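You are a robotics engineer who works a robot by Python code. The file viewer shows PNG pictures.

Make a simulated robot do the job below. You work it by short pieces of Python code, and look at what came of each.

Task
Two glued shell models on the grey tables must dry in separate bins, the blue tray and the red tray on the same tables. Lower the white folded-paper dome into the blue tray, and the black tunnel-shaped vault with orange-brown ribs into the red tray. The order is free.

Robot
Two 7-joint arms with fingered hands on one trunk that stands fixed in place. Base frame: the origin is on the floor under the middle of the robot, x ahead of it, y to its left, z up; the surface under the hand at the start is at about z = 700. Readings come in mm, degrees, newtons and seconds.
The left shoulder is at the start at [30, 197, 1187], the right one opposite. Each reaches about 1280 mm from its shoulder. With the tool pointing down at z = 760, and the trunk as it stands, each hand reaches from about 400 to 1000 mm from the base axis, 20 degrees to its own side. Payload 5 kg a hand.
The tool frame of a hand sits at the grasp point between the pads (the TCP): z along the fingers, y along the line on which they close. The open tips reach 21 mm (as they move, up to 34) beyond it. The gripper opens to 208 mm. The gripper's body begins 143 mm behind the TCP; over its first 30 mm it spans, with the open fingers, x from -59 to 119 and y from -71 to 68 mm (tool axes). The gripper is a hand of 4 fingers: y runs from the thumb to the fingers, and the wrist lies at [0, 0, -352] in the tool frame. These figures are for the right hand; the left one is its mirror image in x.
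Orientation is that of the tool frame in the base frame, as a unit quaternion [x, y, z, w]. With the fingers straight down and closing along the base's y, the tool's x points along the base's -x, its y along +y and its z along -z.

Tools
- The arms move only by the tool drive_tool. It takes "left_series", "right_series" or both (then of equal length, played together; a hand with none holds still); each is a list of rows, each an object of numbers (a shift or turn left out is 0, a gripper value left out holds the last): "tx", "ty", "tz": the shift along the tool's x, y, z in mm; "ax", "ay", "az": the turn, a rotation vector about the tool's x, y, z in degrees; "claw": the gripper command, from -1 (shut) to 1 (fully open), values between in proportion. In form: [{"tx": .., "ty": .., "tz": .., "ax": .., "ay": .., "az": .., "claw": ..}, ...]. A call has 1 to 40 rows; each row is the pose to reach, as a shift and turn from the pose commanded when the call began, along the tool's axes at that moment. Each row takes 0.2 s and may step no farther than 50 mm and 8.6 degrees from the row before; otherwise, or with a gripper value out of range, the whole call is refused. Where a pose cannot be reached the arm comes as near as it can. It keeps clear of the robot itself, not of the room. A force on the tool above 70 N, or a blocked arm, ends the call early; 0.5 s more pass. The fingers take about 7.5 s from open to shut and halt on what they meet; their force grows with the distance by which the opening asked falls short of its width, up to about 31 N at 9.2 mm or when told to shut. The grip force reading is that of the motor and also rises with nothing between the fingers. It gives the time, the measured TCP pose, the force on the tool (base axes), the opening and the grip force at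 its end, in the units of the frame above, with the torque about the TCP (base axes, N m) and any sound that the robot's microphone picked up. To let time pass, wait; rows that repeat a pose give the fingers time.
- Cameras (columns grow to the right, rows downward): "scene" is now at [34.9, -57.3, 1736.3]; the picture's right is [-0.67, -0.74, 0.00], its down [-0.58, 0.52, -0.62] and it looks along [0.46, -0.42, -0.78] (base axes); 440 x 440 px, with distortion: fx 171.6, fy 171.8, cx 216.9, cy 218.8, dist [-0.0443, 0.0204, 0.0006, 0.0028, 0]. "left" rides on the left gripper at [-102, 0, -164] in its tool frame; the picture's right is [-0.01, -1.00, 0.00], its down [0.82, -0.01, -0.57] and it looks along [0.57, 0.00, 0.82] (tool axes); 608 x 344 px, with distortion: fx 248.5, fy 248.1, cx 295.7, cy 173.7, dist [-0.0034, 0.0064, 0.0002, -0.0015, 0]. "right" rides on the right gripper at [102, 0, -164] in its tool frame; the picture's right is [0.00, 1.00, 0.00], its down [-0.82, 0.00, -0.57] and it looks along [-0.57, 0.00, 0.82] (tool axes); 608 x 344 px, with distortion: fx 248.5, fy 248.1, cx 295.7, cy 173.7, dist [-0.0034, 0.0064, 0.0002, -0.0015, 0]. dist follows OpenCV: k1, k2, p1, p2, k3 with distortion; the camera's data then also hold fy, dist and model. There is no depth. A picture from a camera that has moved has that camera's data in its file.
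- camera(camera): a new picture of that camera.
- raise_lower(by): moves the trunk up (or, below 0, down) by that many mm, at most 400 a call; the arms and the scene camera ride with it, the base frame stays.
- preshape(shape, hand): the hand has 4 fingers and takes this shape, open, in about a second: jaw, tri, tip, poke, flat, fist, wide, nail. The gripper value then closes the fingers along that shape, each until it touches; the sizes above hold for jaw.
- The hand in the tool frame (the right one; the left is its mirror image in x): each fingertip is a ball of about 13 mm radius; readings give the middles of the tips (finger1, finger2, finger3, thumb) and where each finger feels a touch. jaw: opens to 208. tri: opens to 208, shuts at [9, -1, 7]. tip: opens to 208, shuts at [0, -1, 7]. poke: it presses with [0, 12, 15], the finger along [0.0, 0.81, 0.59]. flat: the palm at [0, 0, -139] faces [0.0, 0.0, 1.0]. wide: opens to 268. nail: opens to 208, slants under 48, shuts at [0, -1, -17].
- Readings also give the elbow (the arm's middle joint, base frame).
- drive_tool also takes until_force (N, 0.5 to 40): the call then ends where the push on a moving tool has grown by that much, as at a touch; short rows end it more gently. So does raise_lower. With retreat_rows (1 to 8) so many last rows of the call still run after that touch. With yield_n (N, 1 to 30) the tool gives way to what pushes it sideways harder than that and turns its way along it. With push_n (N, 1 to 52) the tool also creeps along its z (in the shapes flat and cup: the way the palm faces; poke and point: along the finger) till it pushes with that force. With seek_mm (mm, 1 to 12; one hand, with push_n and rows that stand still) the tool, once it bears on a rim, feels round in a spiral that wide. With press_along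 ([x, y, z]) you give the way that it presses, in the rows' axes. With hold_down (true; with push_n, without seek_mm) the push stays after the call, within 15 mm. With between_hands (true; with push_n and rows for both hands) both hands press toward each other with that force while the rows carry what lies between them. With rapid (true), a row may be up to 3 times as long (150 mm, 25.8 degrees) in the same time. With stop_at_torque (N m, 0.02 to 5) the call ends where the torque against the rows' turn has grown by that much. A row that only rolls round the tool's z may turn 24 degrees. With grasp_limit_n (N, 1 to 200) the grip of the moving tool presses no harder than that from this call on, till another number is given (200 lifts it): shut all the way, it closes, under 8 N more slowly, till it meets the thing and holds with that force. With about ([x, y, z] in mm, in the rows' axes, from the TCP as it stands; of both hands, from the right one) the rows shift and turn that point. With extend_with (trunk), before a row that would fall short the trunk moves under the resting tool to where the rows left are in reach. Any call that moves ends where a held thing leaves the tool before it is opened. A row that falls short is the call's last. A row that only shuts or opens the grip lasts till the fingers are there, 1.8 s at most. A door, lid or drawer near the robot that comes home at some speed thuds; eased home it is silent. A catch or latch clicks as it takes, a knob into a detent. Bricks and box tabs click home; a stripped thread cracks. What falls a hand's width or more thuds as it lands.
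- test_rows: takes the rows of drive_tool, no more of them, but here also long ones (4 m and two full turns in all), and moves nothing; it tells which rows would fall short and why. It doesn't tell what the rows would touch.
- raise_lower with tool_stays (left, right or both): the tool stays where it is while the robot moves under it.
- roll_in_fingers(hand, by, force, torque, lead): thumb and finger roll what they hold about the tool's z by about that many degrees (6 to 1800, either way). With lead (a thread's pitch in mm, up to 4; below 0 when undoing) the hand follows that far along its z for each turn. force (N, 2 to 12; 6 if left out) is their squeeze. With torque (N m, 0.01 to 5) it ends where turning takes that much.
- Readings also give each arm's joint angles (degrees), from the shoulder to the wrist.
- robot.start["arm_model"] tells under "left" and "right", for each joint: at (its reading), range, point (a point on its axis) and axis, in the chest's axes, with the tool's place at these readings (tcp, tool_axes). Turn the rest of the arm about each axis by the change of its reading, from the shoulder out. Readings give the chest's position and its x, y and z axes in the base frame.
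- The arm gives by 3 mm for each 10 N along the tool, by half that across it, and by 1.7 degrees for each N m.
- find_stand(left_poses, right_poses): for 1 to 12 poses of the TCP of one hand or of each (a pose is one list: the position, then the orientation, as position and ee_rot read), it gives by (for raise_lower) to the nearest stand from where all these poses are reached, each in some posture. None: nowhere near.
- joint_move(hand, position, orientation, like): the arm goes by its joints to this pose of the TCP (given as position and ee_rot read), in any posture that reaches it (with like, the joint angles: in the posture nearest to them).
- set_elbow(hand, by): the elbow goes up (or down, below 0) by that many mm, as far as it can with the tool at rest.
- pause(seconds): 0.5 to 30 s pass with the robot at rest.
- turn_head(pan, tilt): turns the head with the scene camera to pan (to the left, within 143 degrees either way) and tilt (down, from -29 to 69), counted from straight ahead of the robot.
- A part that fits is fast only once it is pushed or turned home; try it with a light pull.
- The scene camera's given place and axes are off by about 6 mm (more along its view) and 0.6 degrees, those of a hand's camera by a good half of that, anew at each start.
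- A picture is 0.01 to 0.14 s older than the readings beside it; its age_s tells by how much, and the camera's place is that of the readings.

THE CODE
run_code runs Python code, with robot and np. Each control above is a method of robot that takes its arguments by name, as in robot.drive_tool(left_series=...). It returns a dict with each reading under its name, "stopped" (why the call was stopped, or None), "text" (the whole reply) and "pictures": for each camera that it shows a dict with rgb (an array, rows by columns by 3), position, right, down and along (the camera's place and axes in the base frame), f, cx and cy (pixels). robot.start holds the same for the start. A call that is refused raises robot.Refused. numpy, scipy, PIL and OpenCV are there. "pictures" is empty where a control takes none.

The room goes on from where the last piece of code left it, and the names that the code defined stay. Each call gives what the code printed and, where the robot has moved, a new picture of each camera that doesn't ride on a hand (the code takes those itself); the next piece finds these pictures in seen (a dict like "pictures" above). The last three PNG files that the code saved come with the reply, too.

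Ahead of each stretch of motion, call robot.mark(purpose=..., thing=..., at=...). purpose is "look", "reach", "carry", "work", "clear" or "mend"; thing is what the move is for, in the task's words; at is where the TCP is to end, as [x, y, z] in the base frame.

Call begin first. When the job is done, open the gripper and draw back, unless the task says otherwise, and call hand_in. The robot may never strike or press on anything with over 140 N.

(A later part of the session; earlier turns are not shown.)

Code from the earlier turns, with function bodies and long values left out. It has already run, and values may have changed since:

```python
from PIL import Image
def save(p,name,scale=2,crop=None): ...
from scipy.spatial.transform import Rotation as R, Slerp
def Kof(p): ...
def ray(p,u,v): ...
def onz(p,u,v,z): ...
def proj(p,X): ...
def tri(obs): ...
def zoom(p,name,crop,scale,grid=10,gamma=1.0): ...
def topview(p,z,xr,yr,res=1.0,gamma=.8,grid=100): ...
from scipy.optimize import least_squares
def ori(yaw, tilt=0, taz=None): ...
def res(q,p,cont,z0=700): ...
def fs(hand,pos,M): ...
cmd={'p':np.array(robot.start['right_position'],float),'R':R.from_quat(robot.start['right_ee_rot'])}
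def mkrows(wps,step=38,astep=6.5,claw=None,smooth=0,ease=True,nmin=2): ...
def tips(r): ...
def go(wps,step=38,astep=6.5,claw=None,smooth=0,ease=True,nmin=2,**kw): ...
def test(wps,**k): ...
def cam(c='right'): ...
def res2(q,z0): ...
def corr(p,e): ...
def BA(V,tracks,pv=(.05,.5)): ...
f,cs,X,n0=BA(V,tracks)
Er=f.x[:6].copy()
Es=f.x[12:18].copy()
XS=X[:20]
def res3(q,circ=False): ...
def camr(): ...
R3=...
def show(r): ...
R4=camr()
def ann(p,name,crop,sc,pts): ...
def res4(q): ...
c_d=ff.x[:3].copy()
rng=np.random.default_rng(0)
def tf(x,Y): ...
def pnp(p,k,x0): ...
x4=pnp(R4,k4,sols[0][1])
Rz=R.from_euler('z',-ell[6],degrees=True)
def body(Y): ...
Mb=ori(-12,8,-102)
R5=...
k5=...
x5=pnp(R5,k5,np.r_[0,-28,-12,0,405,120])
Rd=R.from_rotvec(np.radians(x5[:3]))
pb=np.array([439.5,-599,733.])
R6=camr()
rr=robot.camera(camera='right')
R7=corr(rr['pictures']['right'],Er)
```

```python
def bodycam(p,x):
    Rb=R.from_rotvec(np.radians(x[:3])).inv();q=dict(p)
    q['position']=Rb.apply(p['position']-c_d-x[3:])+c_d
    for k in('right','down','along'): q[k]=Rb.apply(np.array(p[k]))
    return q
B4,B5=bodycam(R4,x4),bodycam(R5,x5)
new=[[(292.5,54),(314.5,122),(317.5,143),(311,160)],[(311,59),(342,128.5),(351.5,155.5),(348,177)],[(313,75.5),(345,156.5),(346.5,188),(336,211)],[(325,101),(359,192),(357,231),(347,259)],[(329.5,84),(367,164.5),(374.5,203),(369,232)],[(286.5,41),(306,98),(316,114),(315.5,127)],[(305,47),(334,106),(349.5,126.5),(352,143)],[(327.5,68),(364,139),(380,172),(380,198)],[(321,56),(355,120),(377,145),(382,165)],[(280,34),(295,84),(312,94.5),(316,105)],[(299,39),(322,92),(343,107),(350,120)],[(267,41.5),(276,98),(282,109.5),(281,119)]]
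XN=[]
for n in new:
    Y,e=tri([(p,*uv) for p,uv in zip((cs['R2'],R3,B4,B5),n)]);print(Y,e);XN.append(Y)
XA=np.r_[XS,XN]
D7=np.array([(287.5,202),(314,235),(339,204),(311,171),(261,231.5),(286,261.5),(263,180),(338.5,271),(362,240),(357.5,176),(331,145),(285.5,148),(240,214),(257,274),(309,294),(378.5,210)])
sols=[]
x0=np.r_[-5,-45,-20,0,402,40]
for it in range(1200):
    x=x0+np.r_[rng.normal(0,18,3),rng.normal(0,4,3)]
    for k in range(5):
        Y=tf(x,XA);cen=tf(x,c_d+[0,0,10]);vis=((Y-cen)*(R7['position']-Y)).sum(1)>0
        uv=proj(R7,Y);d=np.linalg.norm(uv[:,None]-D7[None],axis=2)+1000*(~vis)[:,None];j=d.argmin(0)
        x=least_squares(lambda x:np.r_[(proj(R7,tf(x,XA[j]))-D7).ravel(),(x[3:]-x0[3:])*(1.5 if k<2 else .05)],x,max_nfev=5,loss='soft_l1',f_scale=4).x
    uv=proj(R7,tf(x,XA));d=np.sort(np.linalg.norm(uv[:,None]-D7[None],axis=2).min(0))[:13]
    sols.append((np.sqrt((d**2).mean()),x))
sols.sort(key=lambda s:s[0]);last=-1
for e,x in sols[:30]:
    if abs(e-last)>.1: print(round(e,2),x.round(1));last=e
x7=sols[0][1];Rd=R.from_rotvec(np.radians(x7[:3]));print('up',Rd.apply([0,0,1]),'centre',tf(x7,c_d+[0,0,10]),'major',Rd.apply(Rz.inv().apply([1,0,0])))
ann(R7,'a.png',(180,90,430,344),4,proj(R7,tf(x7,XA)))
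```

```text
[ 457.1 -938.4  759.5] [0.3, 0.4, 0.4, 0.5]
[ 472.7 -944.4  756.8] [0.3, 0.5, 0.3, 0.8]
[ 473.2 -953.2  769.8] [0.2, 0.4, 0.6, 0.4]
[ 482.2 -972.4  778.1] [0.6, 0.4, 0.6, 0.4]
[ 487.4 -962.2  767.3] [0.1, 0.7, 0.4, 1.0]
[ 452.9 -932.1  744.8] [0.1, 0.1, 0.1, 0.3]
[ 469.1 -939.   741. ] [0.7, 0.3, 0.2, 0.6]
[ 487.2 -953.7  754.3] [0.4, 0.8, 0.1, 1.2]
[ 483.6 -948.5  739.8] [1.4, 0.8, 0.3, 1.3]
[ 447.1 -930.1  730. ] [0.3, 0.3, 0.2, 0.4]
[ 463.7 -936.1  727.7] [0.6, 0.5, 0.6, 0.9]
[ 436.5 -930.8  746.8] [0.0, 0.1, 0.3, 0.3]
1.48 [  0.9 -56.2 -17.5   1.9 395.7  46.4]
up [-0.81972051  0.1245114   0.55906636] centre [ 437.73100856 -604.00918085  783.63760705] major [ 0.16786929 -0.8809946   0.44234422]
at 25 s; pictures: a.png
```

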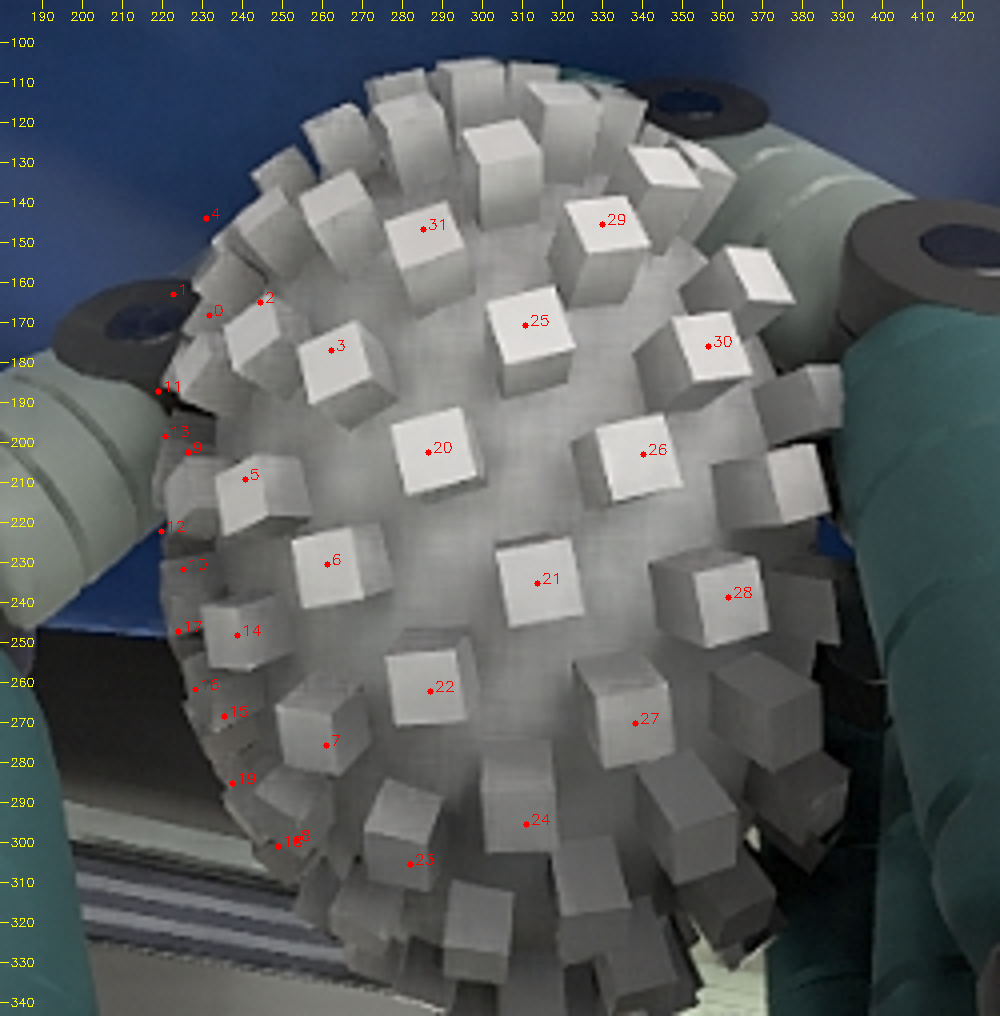

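```python
ax_b=np.array([np.cos(np.radians(-23)),np.sin(np.radians(-23)),0])
p1=pb-22*ax_b+[0,0,-1]
robot.mark(purpose='carry',thing='white folded-paper dome',at=[float(v) for v in p1])
cl=lambda w:float(w/104-1)
rows,_=mkrows([(p1,Mb)],step=7)
rows+= [dict(rows[-1]) for _ in range(2)]
ws=np.linspace(48,70,len(rows));ws[-2:]=85
for row,w in zip(rows,ws): row['claw']=cl(w)
r=robot.drive_tool(right_series=rows[:-1]);show(r)
cmd['p']=p1 if not r['stopped'] else np.array(r['right_position'])
R8=camr();zoom(R8,'a.png',(0,0,608,344),2,20,.8)
```

```text
clock: 28.0
right_position: [419.2, -589.3, 732.7]
right_ee_rot: [0.776, 0.627, -0.052, 0.045]
right_wrist_force: [-0.1, 0.9, 2.5]
right_torque: [0.08, -0.15, 0.01]
right_width: 86.1
right_gripper_force: 0.0
right_shape: jaw
right_fingertips: [[37.0, 55.6, 8.9], [0.0, 56.4, 8.1], [-36.9, 55.4, 8.2], [0.2, -58.3, 5.2]]
right_touch: [[45.6, 55.0, 23.8], -, -, -]
right_joint angles: [12.7, 36.0, -35.9, 120.7, -9.0, 11.2, -19.0]
right_elbow: [324.7, -410.8, 1499.1]
right joints allow a turn about the tool's z of: [260.0, -210.0]
trunk travel left (down, up): [-40.0, 450.0]
chest position: [5.2, -1.3, 1184.8]
chest axes: [[1.0, 0.0, -0.0035], [0.0, 1.0, 0.0018], [0.0035, -0.0018, 1.0]]
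head pan, tilt: [-42.2, 51.2]
tips [[481.1, -566.3, 719.1], [474.1, -602.2, 724.9], [465.5, -637.8, 729.9], [362.1, -577.6, 727.3]]
at 28 s; pictures: scene, a.png
```

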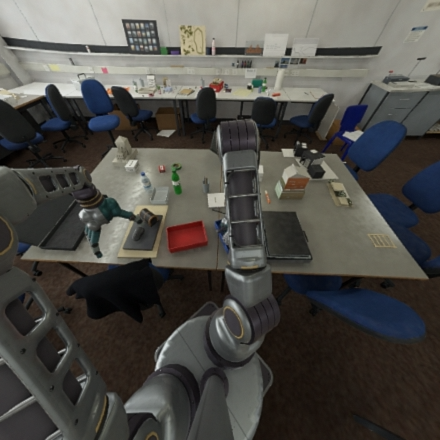

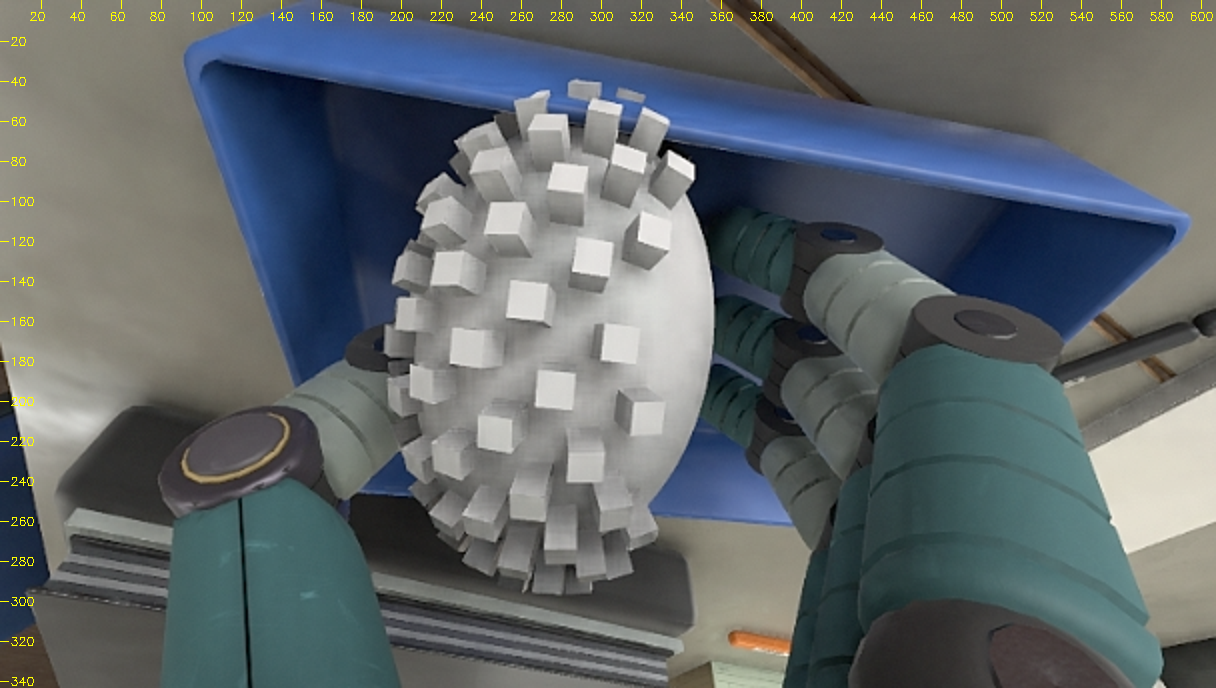

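```python
R9=camr();zoom(R9,'a.png',(0,0,608,344),2,20,.8)
ann(R9,'b.png',(170,30,420,310),4,[])
```

```text
at 28 s; pictures: a.png, b.png
```

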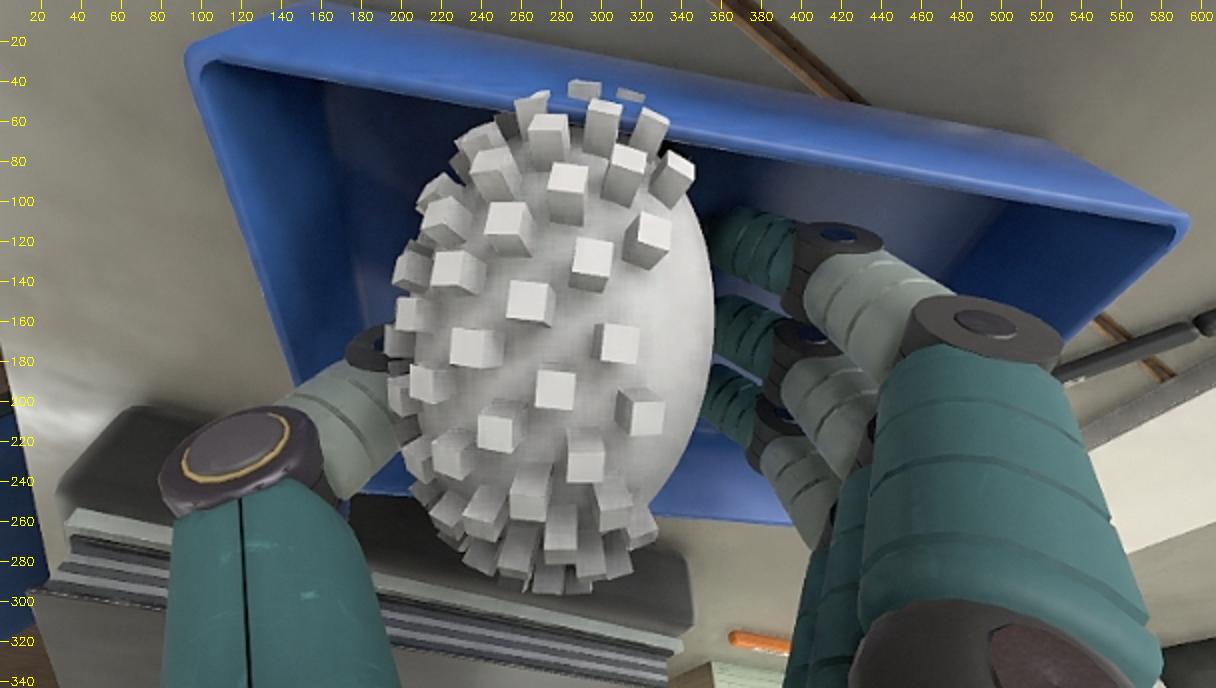

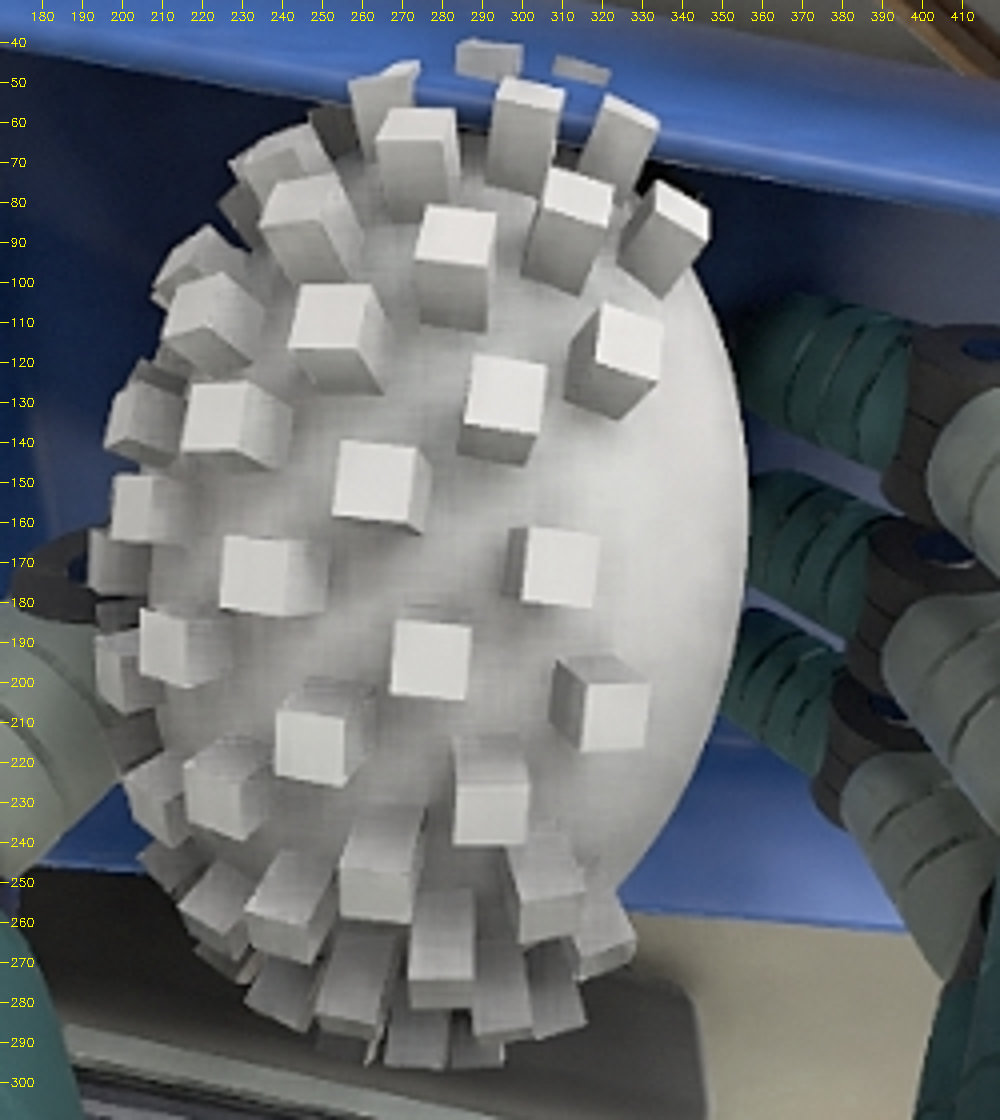

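```python
cb=np.array([441.5,-595.5,0]);n_b=np.array([-ax_b[1],ax_b[0],0])
cmd['p']=np.array(r['right_position'])-[0,0,.5]
Mb2=ori(-22,6,-112)
p2=cb+15*ax_b+10*n_b+[0,0,736]
robot.mark(purpose='mend',thing='white folded-paper dome',at=[float(v) for v in p2])
wp=[(cb-17*ax_b+5*n_b+[0,0,736.5],ori(-16,7,-106)),(p2,Mb2)]
rows,ab=mkrows(wp,step=4.5,astep=2,smooth=1)
s=(ab-cb)@ax_b
for row,si in zip(rows,s): row['claw']=cl(np.interp(si,[-22,-17,15],[88,93,120]))
print(s.round(1))
r=robot.drive_tool(right_series=rows,until_force=6);show(r)
cmd['p']=np.array(r['right_position']);cmd['R']=Mb2 if not r['stopped'] else R.from_quat(r['right_ee_rot'])
R10=camr();zoom(R10,'a.png',(0,0,608,344),2,20,.8)
```

```text
[-22.1 -20.5 -18.  -14.7 -10.6  -6.4  -2.1   2.1   6.3  10.6  13.5  15. ]
clock: 30.7
right_position: [458.3, -593.9, 735.5]
right_ee_rot: [0.826, 0.561, -0.045, 0.029]
right_wrist_force: [-0.2, 0.4, -0.4]
right_torque: [0.04, 0.06, -0.01]
right_width: 117.3
right_gripper_force: 0.0
right_shape: jaw
right_fingertips: [[37.0, 71.9, 7.6], [-0.4, 71.7, 8.3], [-37.3, 71.8, 7.7], [-0.3, -74.1, 4.9]]
right_joint angles: [13.1, 37.8, -34.2, 113.9, -3.5, 18.4, -13.4]
right_elbow: [337.3, -413.1, 1489.7]
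right joints allow a turn about the tool's z of: [250.0, -210.0]
trunk travel left (down, up): [-40.0, 450.0]
chest position: [5.5, -1.6, 1184.8]
chest axes: [[1.0, 0.0, -0.0038], [0.0, 1.0, 0.002], [0.0038, -0.002, 1.0]]
head pan, tilt: [-42.2, 51.2]
tips [[538.4, -587.0, 723.8], [524.5, -621.5, 727.1], [511.0, -655.6, 731.6], [389.1, -567.3, 730.9]]
at 31 s; pictures: scene, a.png
```

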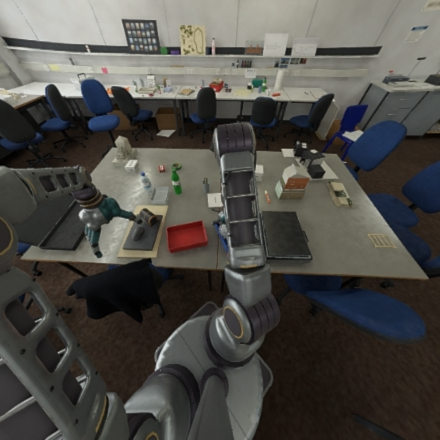

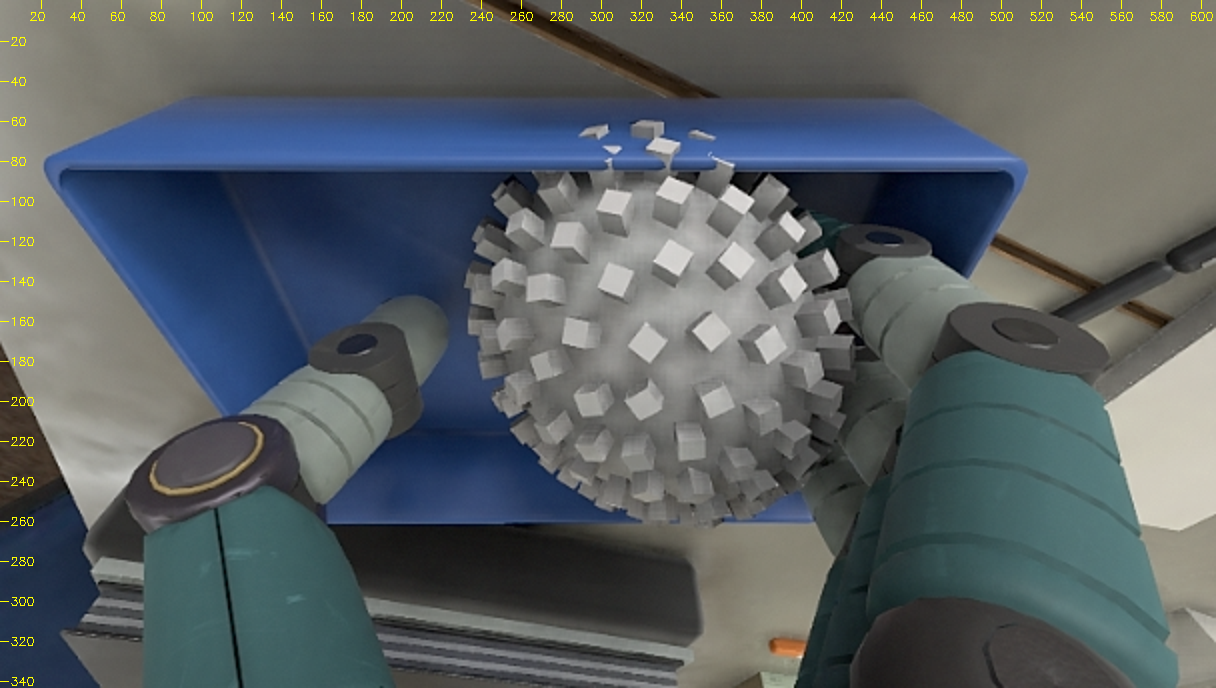

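```python
for uv,z in [((506,87),757),((31,86),757),((513,84),757),((22,82),757),((455,49),700),((97,48),700),((300,260),757)]:
    Y=onz(R10,*uv,z);print(uv,Y.round(1),round((Y-cb)@ax_b,1),round((Y-cb)@n_b,1))
k10={5:(323,171),6:(355,164.5),3:(307,139.5),2:(270,143),14:(358,201),9:(321,201.5),0:(286,166)}
D=np.array([(323,171),(355,164.5),(307,139.5),(270,143),(358,201),(321,201.5),(286,166),(336,128),(368,129),(385,172),(397,141),(294,202),(282,118),(306,101),(337,95),(368,99)])
def search(p,D,x0,n=300,sr=18,keep=12):
    sols=[]
    for it in range(n):
        x=x0+np.r_[rng.normal(0,sr,3),rng.normal(0,4,3)]
        for k in range(5):
            Y=tf(x,XA);cen=tf(x,c_d+[0,0,10]);vis=((Y-cen)*(p['position']-Y)).sum(1)>0
            uv=proj(p,Y);d=np.linalg.norm(uv[:,None]-D[None],axis=2)+1000*(~vis)[:,None];j=d.argmin(0)
            x=least_squares(lambda x:np.r_[(proj(p,tf(x,XA[j]))-D).ravel(),(x[3:]-x0[3:])*(1. if k<2 else .05)],x,max_nfev=5,loss='soft_l1',f_scale=4).x
        uv=proj(p,tf(x,XA));d=np.sort(np.linalg.norm(uv[:,None]-D[None],axis=2).min(0))[:keep]
        sols.append((np.sqrt((d**2).mean()),x))
    sols.sort(key=lambda s:s[0]);x=sols[0][1];Rd=R.from_rotvec(np.radians(x[:3]));c=tf(x,c_d+[0,0,10])
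    print(sols[0][0],x.round(1),'up',Rd.apply([0,0,1]).round(2),'centre',c.round(1),(c-cb)@ax_b,(c-cb)@n_b);return x
x10=search(R10,D,np.r_[-8,-20,-20,38,411,10])
```

```text
(506, 87) [ 588.  -562.5  757. ] 121.9 87.6
(31, 86) [ 360.2 -468.8  757. ] -124.4 84.9
(513, 84) [ 591.1 -562.1  757. ] 124.6 89.2
(22, 82) [ 358.2 -465.7  757. ] -127.4 86.9
(455, 49) [ 589.1 -558.5  700. ] 121.4 91.7
(97, 48) [ 363.1 -465.5  700. ] -123.0 89.0
(300, 260) [ 425.3 -679.9  757. ] 18.1 -84.1
0.8746441795737229 [  3.8 -16.1 -39.7  40.6 405.6  11.4] up [-0.28  0.03  0.96] centre [ 481.8 -595.1  752.6] 36.95980578426719 16.11436568451251
at 31 s; pictures: none, as the robot has not moved
```

```python
pe=cb+22*ax_b+16*n_b+[0,0,850]
robot.mark(purpose='clear',thing='white folded-paper dome',at=[float(v) for v in pe])
pts=[];W=[]
for i in range(1,9):
    pts.append(cb+(15-11*i/8)*ax_b+10*n_b+[0,0,736]);W.append(120+40*i/8)
for dz,c in [(2,4),(6,5),(12,7),(18,9),(24,10),(31,11),(39,13),(49,16),(62,18),(80,20),(100,21)]:
    pts.append(cb+c*ax_b+10*n_b+[0,0,736+dz]);W.append(160)
pts.append(pe);W.append(160)
def absrows(pts,Ms,W=None):
    rows=[]
    for i,p in enumerate(pts):
        M=Ms[i] if isinstance(Ms,list) else Ms
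        t=cmd['R'].inv().apply(np.array(p)-cmd['p']); a=np.degrees((cmd['R'].inv()*M).as_rotvec())
        row=dict(zip(['tx','ty','tz','ax','ay','az'],map(float,np.r_[t,a])))
        if W is not None: row['claw']=cl(W[i])
        rows.append(row)
    return rows
r=robot.drive_tool(right_series=absrows(pts,Mb2,W));show(r)
cmd['p']=np.array(r['right_position']);cmd['R']=R.from_quat(r['right_ee_rot'])
R11=camr();zoom(R11,'a.png',(0,0,608,344),2,20,.8)
S3=corr(cam('scene'),Es);zoom(S3,'b.png',(115,170,215,260),10,5,.7)
```

```text
clock: 35.1
right_position: [467.1, -589.3, 850.8]
right_ee_rot: [0.829, 0.558, -0.041, 0.031]
right_wrist_force: [-0.3, 0.1, -0.5]
right_torque: [0.02, 0.03, -0.02]
right_width: 156.4
right_gripper_force: 0.0
right_shape: jaw
right_fingertips: [[37.0, 92.8, 9.4], [-0.1, 92.5, 8.4], [-37.3, 93.4, 9.1], [-0.3, -95.3, 6.4]]
right_joint angles: [2.2, 27.3, -42.2, 114.7, -6.3, 29.4, -11.1]
right_elbow: [276.7, -373.7, 1559.6]
right joints allow a turn about the tool's z of: [240.0, -190.0]
trunk travel left (down, up): [-40.0, 450.0]
chest position: [3.3, -2.9, 1185.4]
chest axes: [[1.0, 0.0, -0.0038], [0.0, 1.0, 0.0019], [0.0038, -0.0019, 1.0]]
head pan, tilt: [-42.2, 51.2]
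tips [[566.6, -591.0, 838.2], [552.5, -625.0, 843.0], [539.4, -659.7, 846.1], [378.5, -554.4, 843.9]]
at 35 s; pictures: scene, a.png, b.png
```

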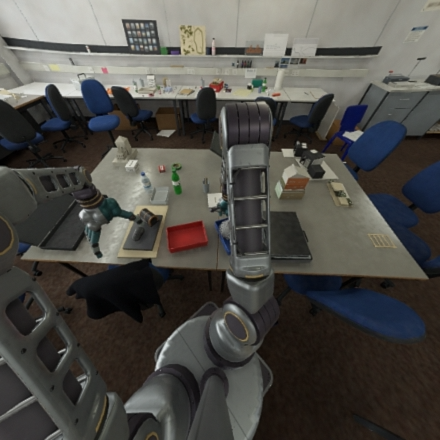

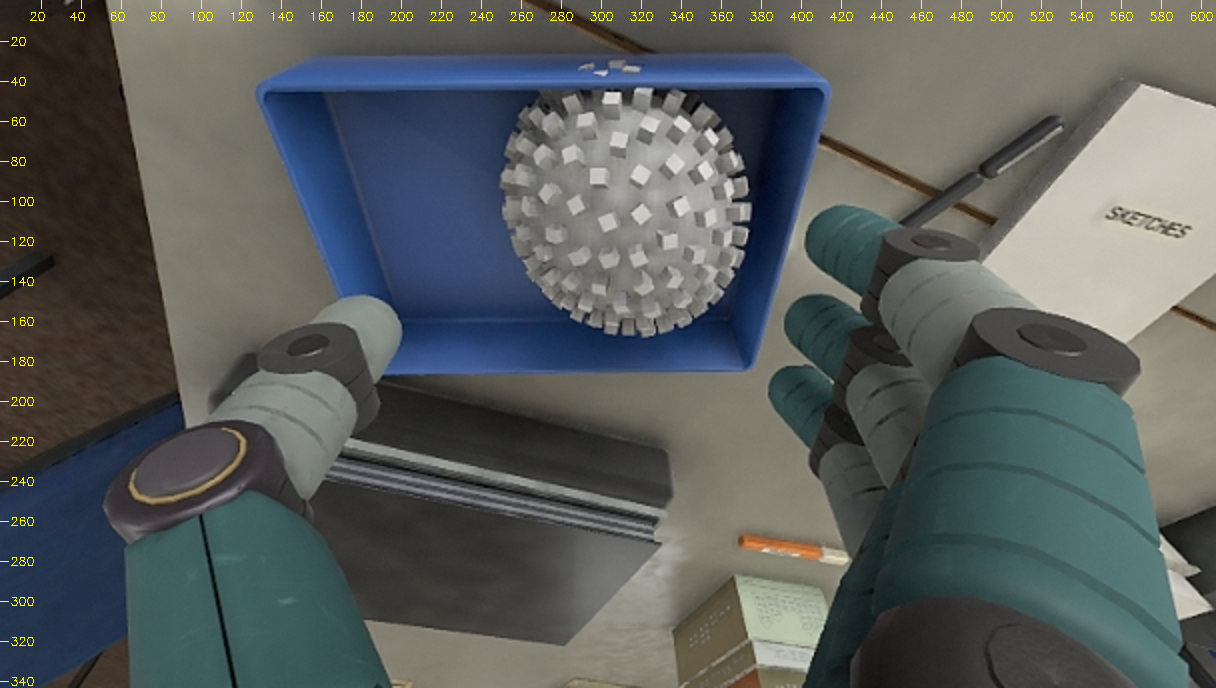

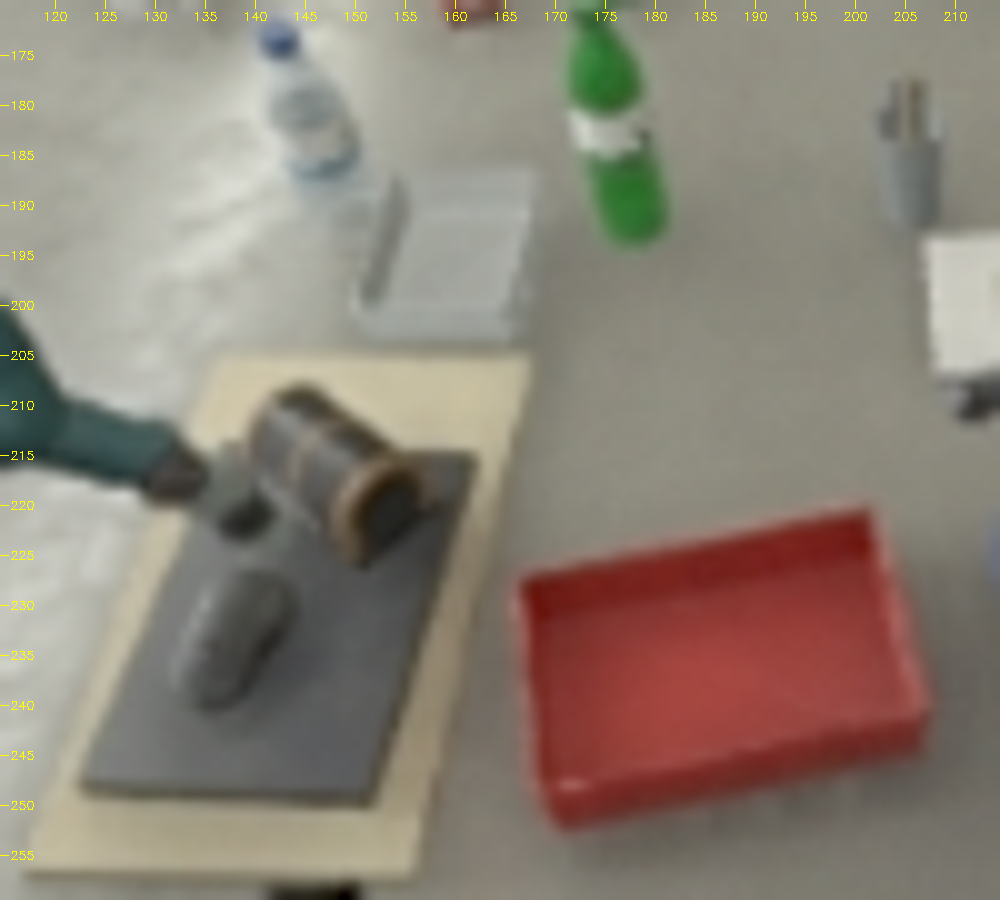

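```python
for uv,z in [((411,43),757),((131,45),757),((375,184),757)]:
    Y=onz(R11,*uv,z);print(uv,Y.round(1),round((Y-cb)@ax_b,1),round((Y-cb)@n_b,1))
print('feet',[onz(S3,u,v,726).round() for u,v in [(150.5,226),(158.5,219.5)]])
for z in (780,790,800): print('crest',[onz(S3,u,v,z).round() for u,v in [(151,217),(141.5,209.5)]])
print('mouse',[onz(S3,u,v,745).round() for u,v in [(141.5,227),(135,240),(144,231)]])
print('slab',[onz(S3,u,v,726).round() for u,v in [(162,215),(151.7,249.5),(122.5,248)]])
Mv=ori(-80,10,10); gv=np.array([962,-222,765.])
hv=gv-Mv.apply([0,0,1])*125
test([(hv,Mv),(gv,Mv)])
```

```text
(411, 43) [ 587.3 -563.1  757. ] 121.6 86.8
(131, 45) [ 356.  -468.3  757. ] -128.4 83.7
(375, 184) [ 524.  -723.7  757. ] 126.0 -85.8
feet [array([ 892., -200.,  726.]), array([ 905., -275.,  726.])]
crest [array([ 915., -235.,  780.]), array([1029., -218.,  780.])]
crest [array([ 906., -233.,  790.]), array([1018., -216.,  790.])]
crest [array([ 897., -232.,  800.]), array([1008., -215.,  800.])]
mouse [array([ 912., -145.,  745.]), array([843., -61., 745.]), array([ 868., -142.,  745.])]
slab [array([ 926., -318.,  726.]), array([ 715., -110.,  726.]), array([857.,  31., 726.])]
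22 every row is in reach
right fingertips at the last pose, as now bent (base frame): [[1015.0, -305.0, 760.0], [979.0, -310.0, 754.0], [944.0, -317.0, 747.0], [946.0, -126.0, 756.0]]
at 35 s; pictures: scene
```

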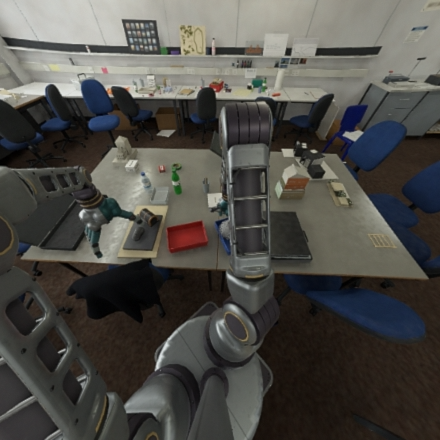

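```python
Mv=ori(-80,8,10); gv=np.array([952,-225,760.]); hv=gv+[-8,-2,120]
test([(hv,Mv),(gv,Mv)])
robot.mark(purpose='reach',thing='black tunnel-shaped vault with orange-brown ribs',at=[float(v) for v in gv])
r=go([(hv,Mv)],claw=cl(130))
R12=camr();zoom(R12,'a.png',(0,0,608,344),2,20,.7)
S4=corr(cam('scene'),Es);zoom(S4,'b.png',(100,150,300,280),6,10,.7)
```

```text
21 every row is in reach
right fingertips at the last pose, as now bent (base frame): [[1005.0, -308.0, 754.0], [969.0, -313.0, 749.0], [933.0, -320.0, 744.0], [936.0, -129.0, 751.0]]
clock: 39.2
right_position: [944.5, -225.0, 878.3]
right_ee_rot: [0.994, 0.089, 0.064, -0.003]
right_wrist_force: [0.0, 0.8, -0.4]
right_torque: [0.03, -0.01, 0.02]
right_width: 130.6
right_gripper_force: 0.1
right_shape: jaw
right_fingertips: [[37.8, 77.8, 9.7], [0.1, 78.3, 8.1], [-36.5, 77.7, 8.8], [0.7, -79.5, 6.2]]
right_joint angles: [-15.5, 67.5, -42.6, 51.6, 22.9, 60.4, 67.5]
right_elbow: [475.1, -161.9, 1364.2]
right joints allow a turn about the tool's z of: [110.0, -260.0]
trunk travel left (down, up): [-40.0, 450.0]
chest position: [7.1, -0.2, 1186.2]
chest axes: [[1.0, 0.0, -0.0051], [0.0, 1.0, 0.0006], [0.0051, -0.0006, 1.0]]
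head pan, tilt: [-42.2, 51.2]
tips [[996.4, -294.7, 873.9], [959.5, -301.9, 870.7], [923.8, -307.8, 865.3], [931.9, -146.5, 871.8]]
at 39 s; pictures: scene, a.png, b.png
```

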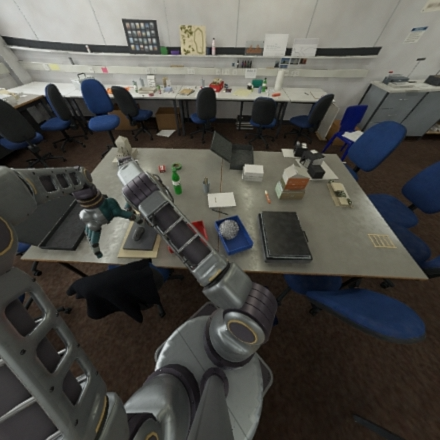

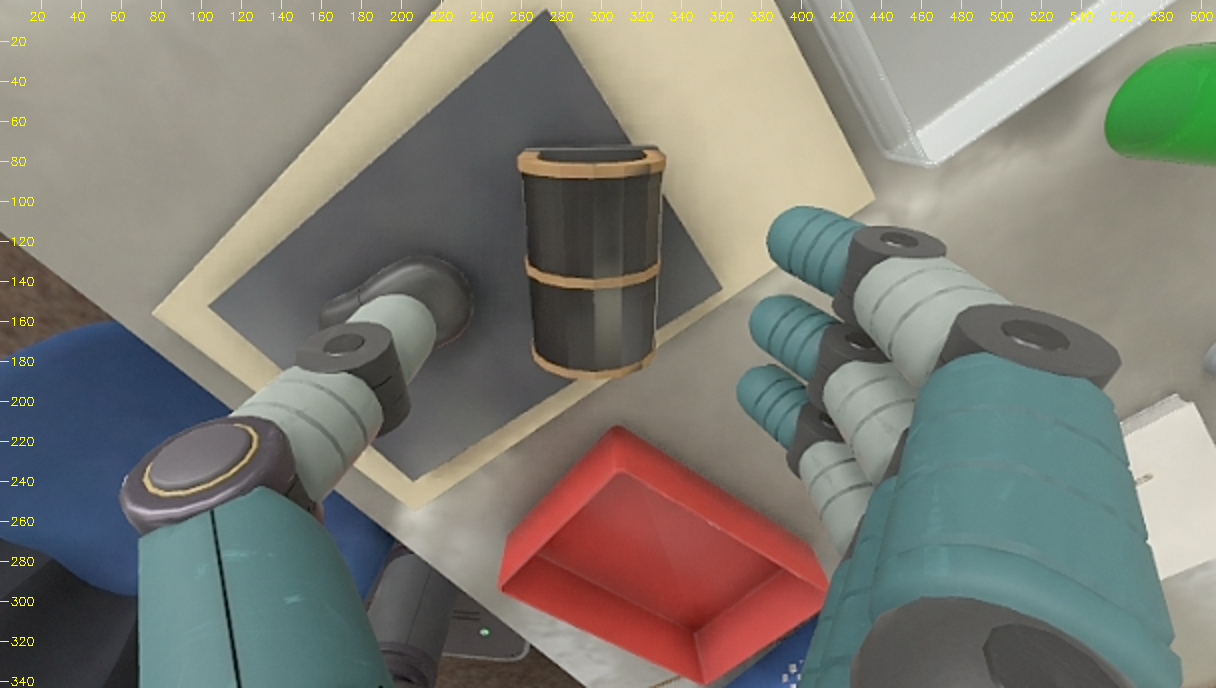

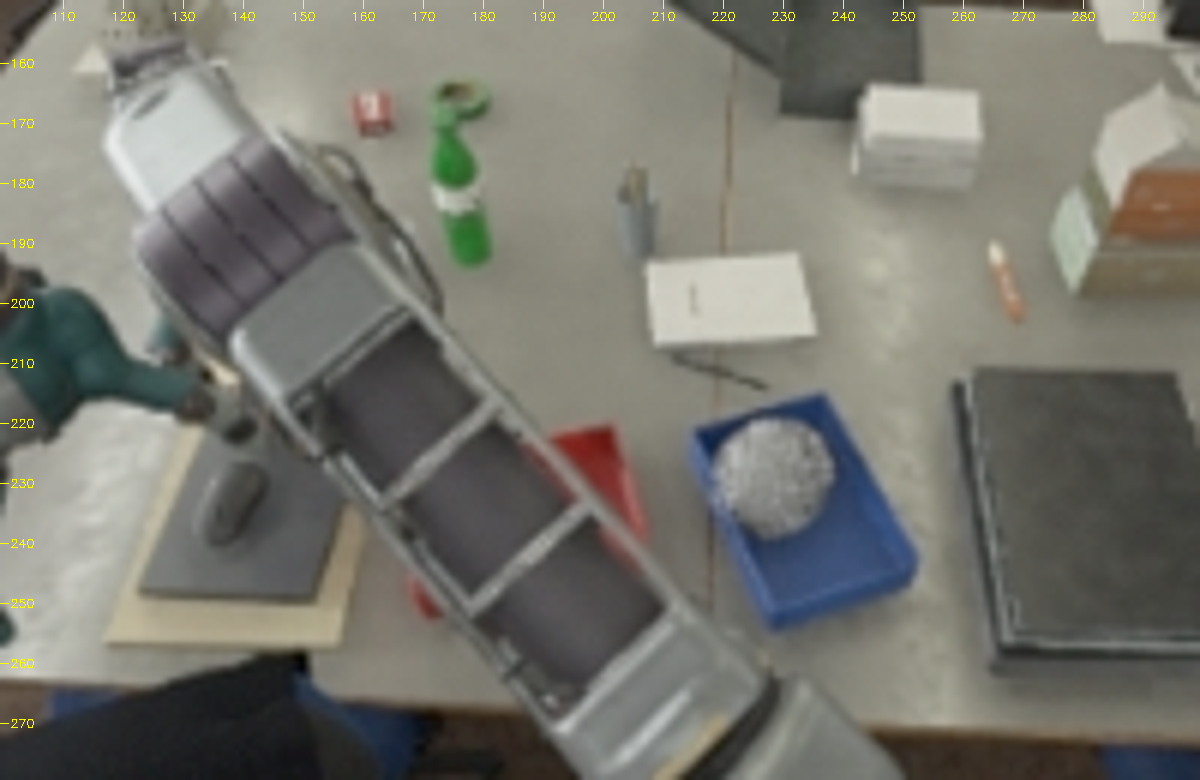

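```python
zoom(R12,'a.png',(200,50,380,210),6,10,.6)
print(R12['position'])
print('slab FR',tri([(R12,361,143),(S3,162.3,215)]))
print('slab NR',tri([(R12,206,239.5),(S3,151.7,249),(cs['L'],350.5,63.5)]))
print('slab NL',tri([(R12,103.5,152),(S3,122.5,248)]))
print('board FR',tri([(R12,436.5,98),(S3,167.7,205)]))
print('red FL rim',tri([(R12,310,235),(S3,166,227.5),(cs['L'],473,22)]))
print('red NL rim',tri([(R12,249,294),(S3,168.7,249),(cs['L'],393,121)]))
print('red NR rim',tri([(R12,352,342),(S3,207.5,240.5),(cs['L'],491,169)]))
print('crest near',tri([(R12,297,187),(S3,151,217.3)]))
print('crest mid',tri([(R12,297,141),(S3,146,213.7)]))
print('crest far',tri([(R12,297,85),(S3,141.5,210)]))
Image.fromarray(topview(R12,728,(800,1100),(-380,-60),.4,.6,grid=50)).save('b.png')
```

```text
[1030.35213743 -207.88919133 1053.9171716 ]
slab FR (array([ 925.4, -321. ,  724.6]), [0.7, 0.7])
slab NR (array([ 716.3, -110. ,  728.8]), [0.9, 2.1, 1.3])
slab NL (array([855.4,  31.2, 728.4]), [0.5, 0.5])
board FR (array([1000.1, -411.9,  709.4]), [1.4, 1.4])
red FL rim (array([ 779.6, -273. ,  759. ]), [1.8, 2.5, 0.8])
red NL rim (array([ 624.4, -193.4,  755.8]), [0.1, 0.8, 0.7])
red NR rim (array([ 511.1, -421.1,  753.7]), [6.1, 5.1, 9.1])
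crest near (array([ 888.3, -232.2,  807.1]), [3.3, 3.3])
crest mid (array([ 943. , -222.6,  806. ]), [3.7, 3.7])
crest far (array([ 998.1, -214.3,  804.9]), [2.8, 2.8])
at 39 s; pictures: a.png, b.png
```

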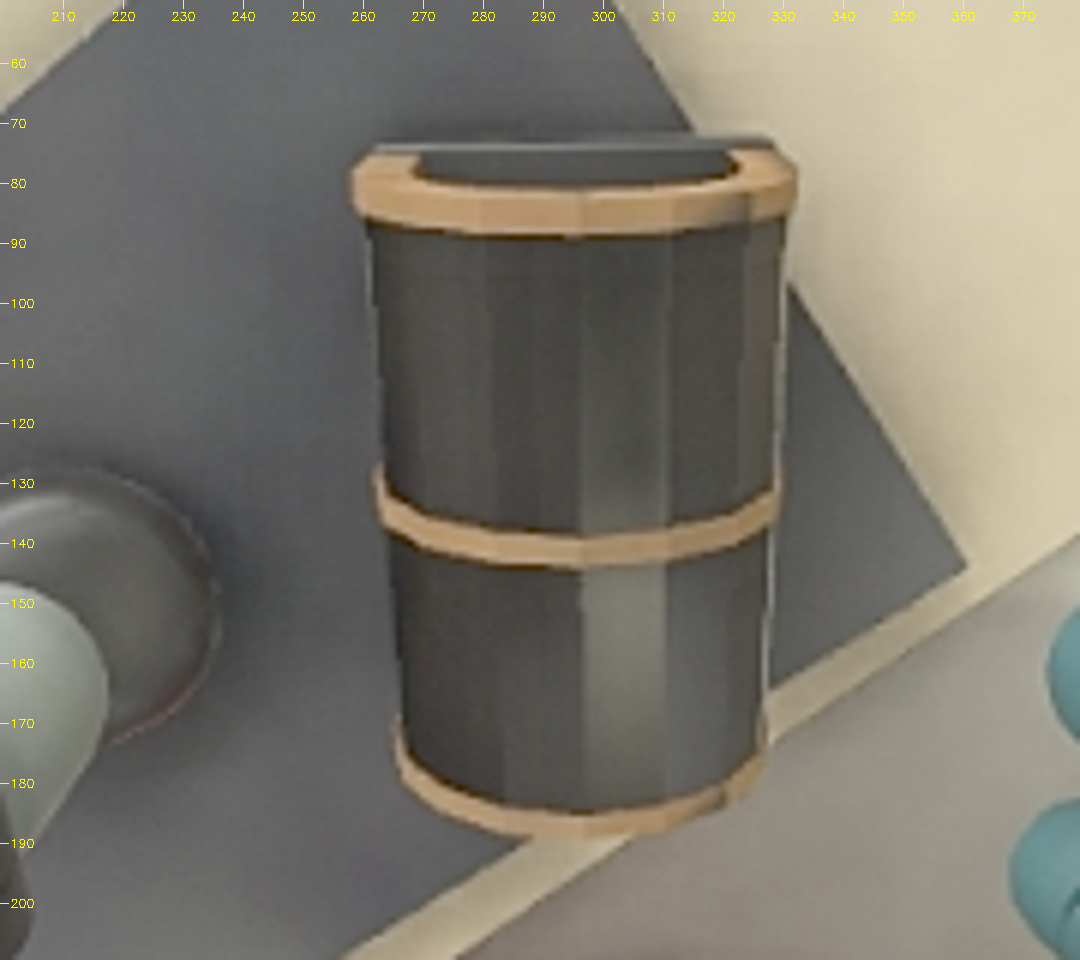

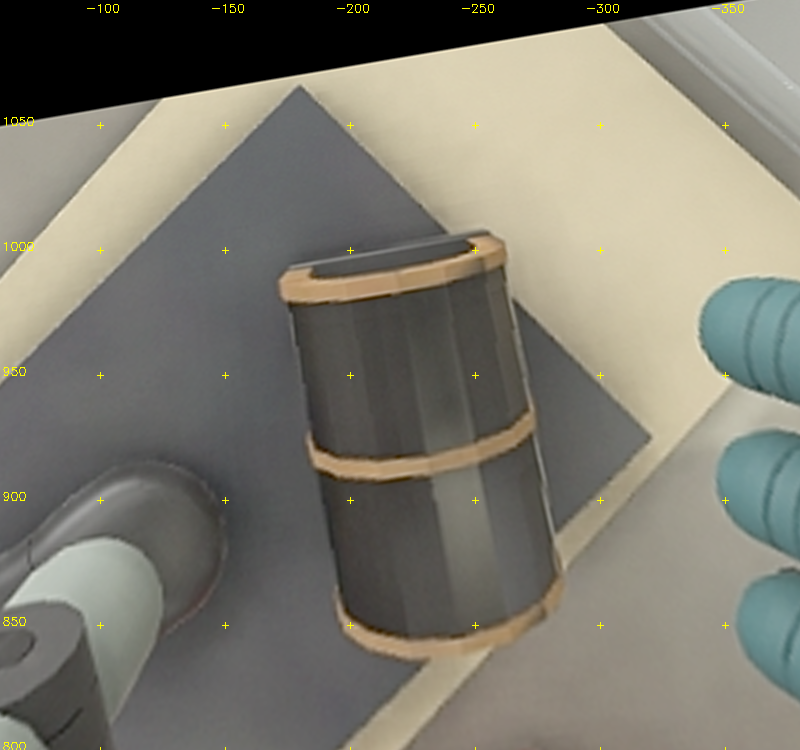

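```python
cmd['p']=np.array(r['right_position'])
Mv=ori(-80.3,8,9.7); gv=np.array([944.5,-225.8,765.])
robot.mark(purpose='reach',thing='black tunnel-shaped vault with orange-brown ribs',at=[float(v) for v in gv])
rows,_=mkrows([(gv,Mv)],step=16,claw=cl(104))
t=robot.test_rows(right_series=rows)['text'];print(t)
if t.startswith('every'):
    r=robot.drive_tool(right_series=rows);cmd['p']=gv;cmd['R']=Mv;show(r)
    if not r['stopped'] and 'right_touch' not in r and np.linalg.norm(r['right_wrist_force'])<3:
        r=robot.drive_tool(right_series=[{'claw':-1.0}],grasp_limit_n=8);show(r)
    R13=camr();zoom(R13,'a.png',(0,0,608,344),2,20,.7)
```

```text
every row is in reach
right fingertips at the last pose, as now bent (base frame): [[994.0, -296.0, 760.0], [958.0, -302.0, 756.0], [922.0, -309.0, 750.0], [931.0, -147.0, 758.0]]
clock: 41.6
right_position: [943.4, -224.6, 764.9]
right_ee_rot: [0.994, 0.089, 0.068, -0.006]
right_wrist_force: [0.4, 0.0, -0.4]
right_torque: [0.02, -0.01, -0.02]
right_width: 103.9
right_gripper_force: 0.1
right_shape: jaw
right_fingertips: [[37.1, 65.0, 8.2], [0.0, 64.2, 9.9], [-36.7, 64.1, 7.7], [0.4, -67.9, 5.3]]
right_joint angles: [-11.9, 73.8, -39.6, 52.0, 24.2, 52.4, 66.2]
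right_elbow: [494.5, -167.2, 1306.7]
right joints allow a turn about the tool's z of: [110.0, -270.0]
trunk travel left (down, up): [-40.0, 450.0]
chest position: [7.0, -0.3, 1186.2]
chest axes: [[1.0, 0.0, -0.0049], [0.0, 1.0, 0.0007], [0.0049, -0.0007, 1.0]]
head pan, tilt: [-42.2, 51.2]
tips [[992.2, -281.8, 761.8], [956.1, -287.5, 755.1], [920.0, -294.0, 752.3], [932.4, -157.6, 759.7]]
clock: 43.3
right_position: [943.4, -224.5, 765.4]
right_ee_rot: [0.994, 0.083, 0.067, -0.005]
right_wrist_force: [-0.1, 0.5, 0.0]
right_mean force: [0.08, -0.2, 0.05]
right_torque: [-0.02, -0.03, 0.0]
right_width: 74.1
right_gripper_force: 8.3
right_shape: jaw
right_fingertips: [[36.8, 49.0, 9.6], [0.1, 48.6, 8.2], [-36.6, 49.2, 8.7], [0.2, -54.1, 5.7]]
right_touch: [[37.3, 37.0, 8.3], [0.2, 38.4, 7.8], [-36.8, 38.3, 7.8], [-0.1, -40.1, 5.6]]
right_joint angles: [-11.8, 73.9, -39.7, 51.9, 24.2, 52.5, 66.7]
right_elbow: [493.6, -164.2, 1306.5]
right joints allow a turn about the tool's z of: [110.0, -270.0]
trunk travel left (down, up): [-40.0, 450.0]
chest position: [7.1, -0.3, 1186.2]
chest axes: [[1.0, 0.0, -0.005], [0.0, 1.0, 0.0007], [0.005, -0.0007, 1.0]]
head pan, tilt: [-42.2, 51.2]
tips [[988.8, -266.6, 760.9], [952.6, -272.2, 757.3], [916.9, -278.9, 751.9], [935.4, -171.0, 759.7]]
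at 43 s; pictures: scene, a.png
```

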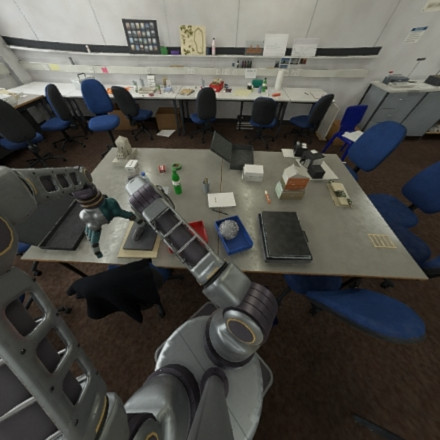

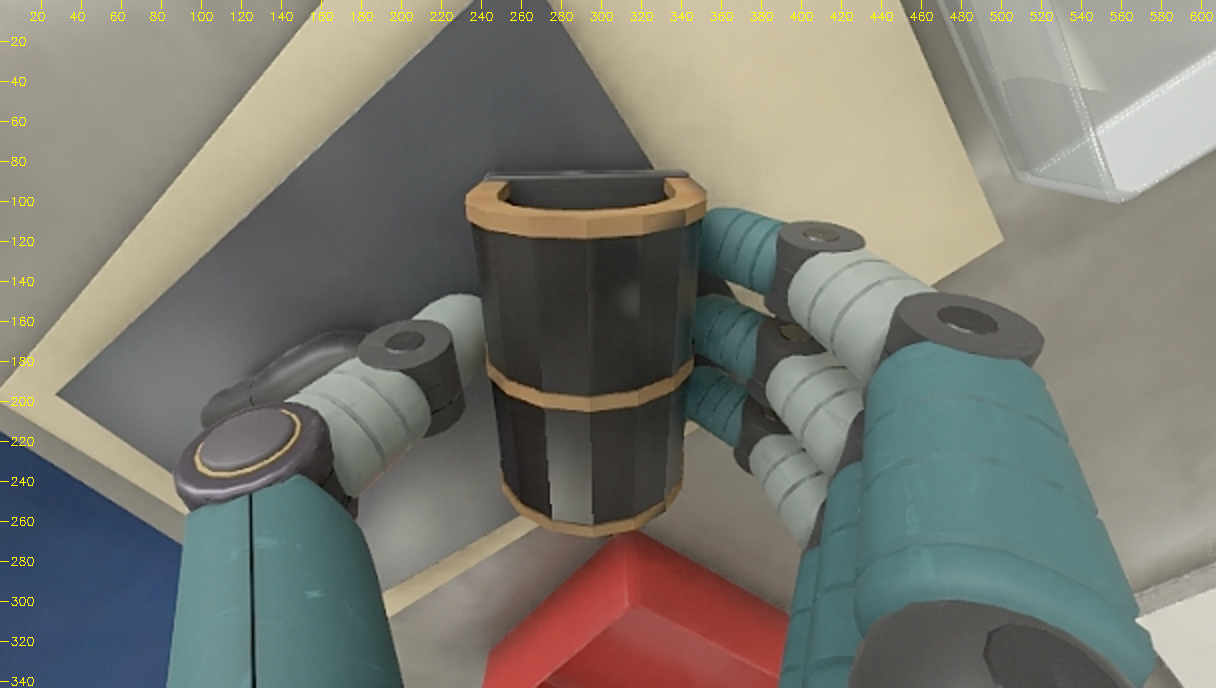

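```python
cmd['p']=np.array(r['right_position'])
Mr=R.from_euler('z',-36.8,degrees=True)*Mv
pr=np.array([644,-347.5,740.])
robot.mark(purpose='carry',thing='black tunnel-shaped vault with orange-brown ribs',at=[float(v) for v in pr])
wp=[([938,-226,850],Mv),([646,-347,850],Mr),([644,-347.5,805],Mr)]
rows,ab=mkrows(wp,step=28,smooth=1.8);print(ab.round());t=robot.test_rows(right_series=rows)['text'];print(t)
if t.startswith('every'):
    r=go(wp,step=28,smooth=1.8)
    R14=camr();zoom(R14,'a.png',(0,0,608,344),2,20,.7)
    Image.fromarray(topview(R14,757,(450,850),(-550,-150),.5,grid=50)).save('b.png')
```

```text
[[ 943. -225.  775.]
 [ 942. -225.  794.]
 [ 937. -227.  818.]
 [ 926. -231.  836.]
 [ 910. -238.  846.]
 [ 887. -247.  850.]
 [ 862. -258.  850.]
 [ 836. -268.  850.]
 [ 810. -279.  850.]
 [ 785. -289.  850.]
 [ 759. -300.  850.]
 [ 734. -311.  850.]
 [ 708. -321.  850.]
 [ 683. -331.  849.]
 [ 665. -339.  841.]
 [ 647. -346.  832.]
 [ 644. -347.  815.]
 [ 644. -348.  805.]]
every row is in reach
right fingertips at the last pose, as now bent (base frame): [[656.0, -410.0, 801.0], [623.0, -393.0, 797.0], [591.0, -377.0, 792.0], [670.0, -301.0, 798.0]]
clock: 47.4
right_position: [644.5, -349.6, 805.4]
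right_ee_rot: [0.97, -0.234, 0.065, 0.016]
right_wrist_force: [0.5, -0.1, -0.5]
right_torque: [0.01, -0.05, -0.01]
right_width: 74.0
right_gripper_force: 7.7
right_shape: jaw
right_fingertips: [[36.8, 49.0, 9.6], [0.1, 48.6, 8.2], [-36.6, 49.2, 8.7], [-0.9, -53.9, 5.9]]
right_touch: [[36.7, 36.4, 8.7], [0.1, 38.1, 7.9], [-37.0, 37.9, 8.4], [0.1, -39.0, 6.2]]
right_joint angles: [-25.0, 47.2, -50.2, 112.6, 33.3, 23.4, 75.7]
right_elbow: [378.4, -183.9, 1515.9]
right joints allow a turn about the tool's z of: [120.0, -330.0]
trunk travel left (down, up): [-40.0, 450.0]
chest position: [5.6, -1.3, 1185.9]
chest axes: [[1.0, -0.0001, -0.0041], [0.0001, 1.0, 0.001], [0.0041, -0.001, 1.0]]
head pan, tilt: [-42.2, 51.2]
tips [[655.8, -410.4, 800.8], [623.4, -393.4, 797.3], [590.8, -377.4, 791.9], [669.0, -301.6, 799.4]]
at 47 s; pictures: scene, a.png, b.png
```

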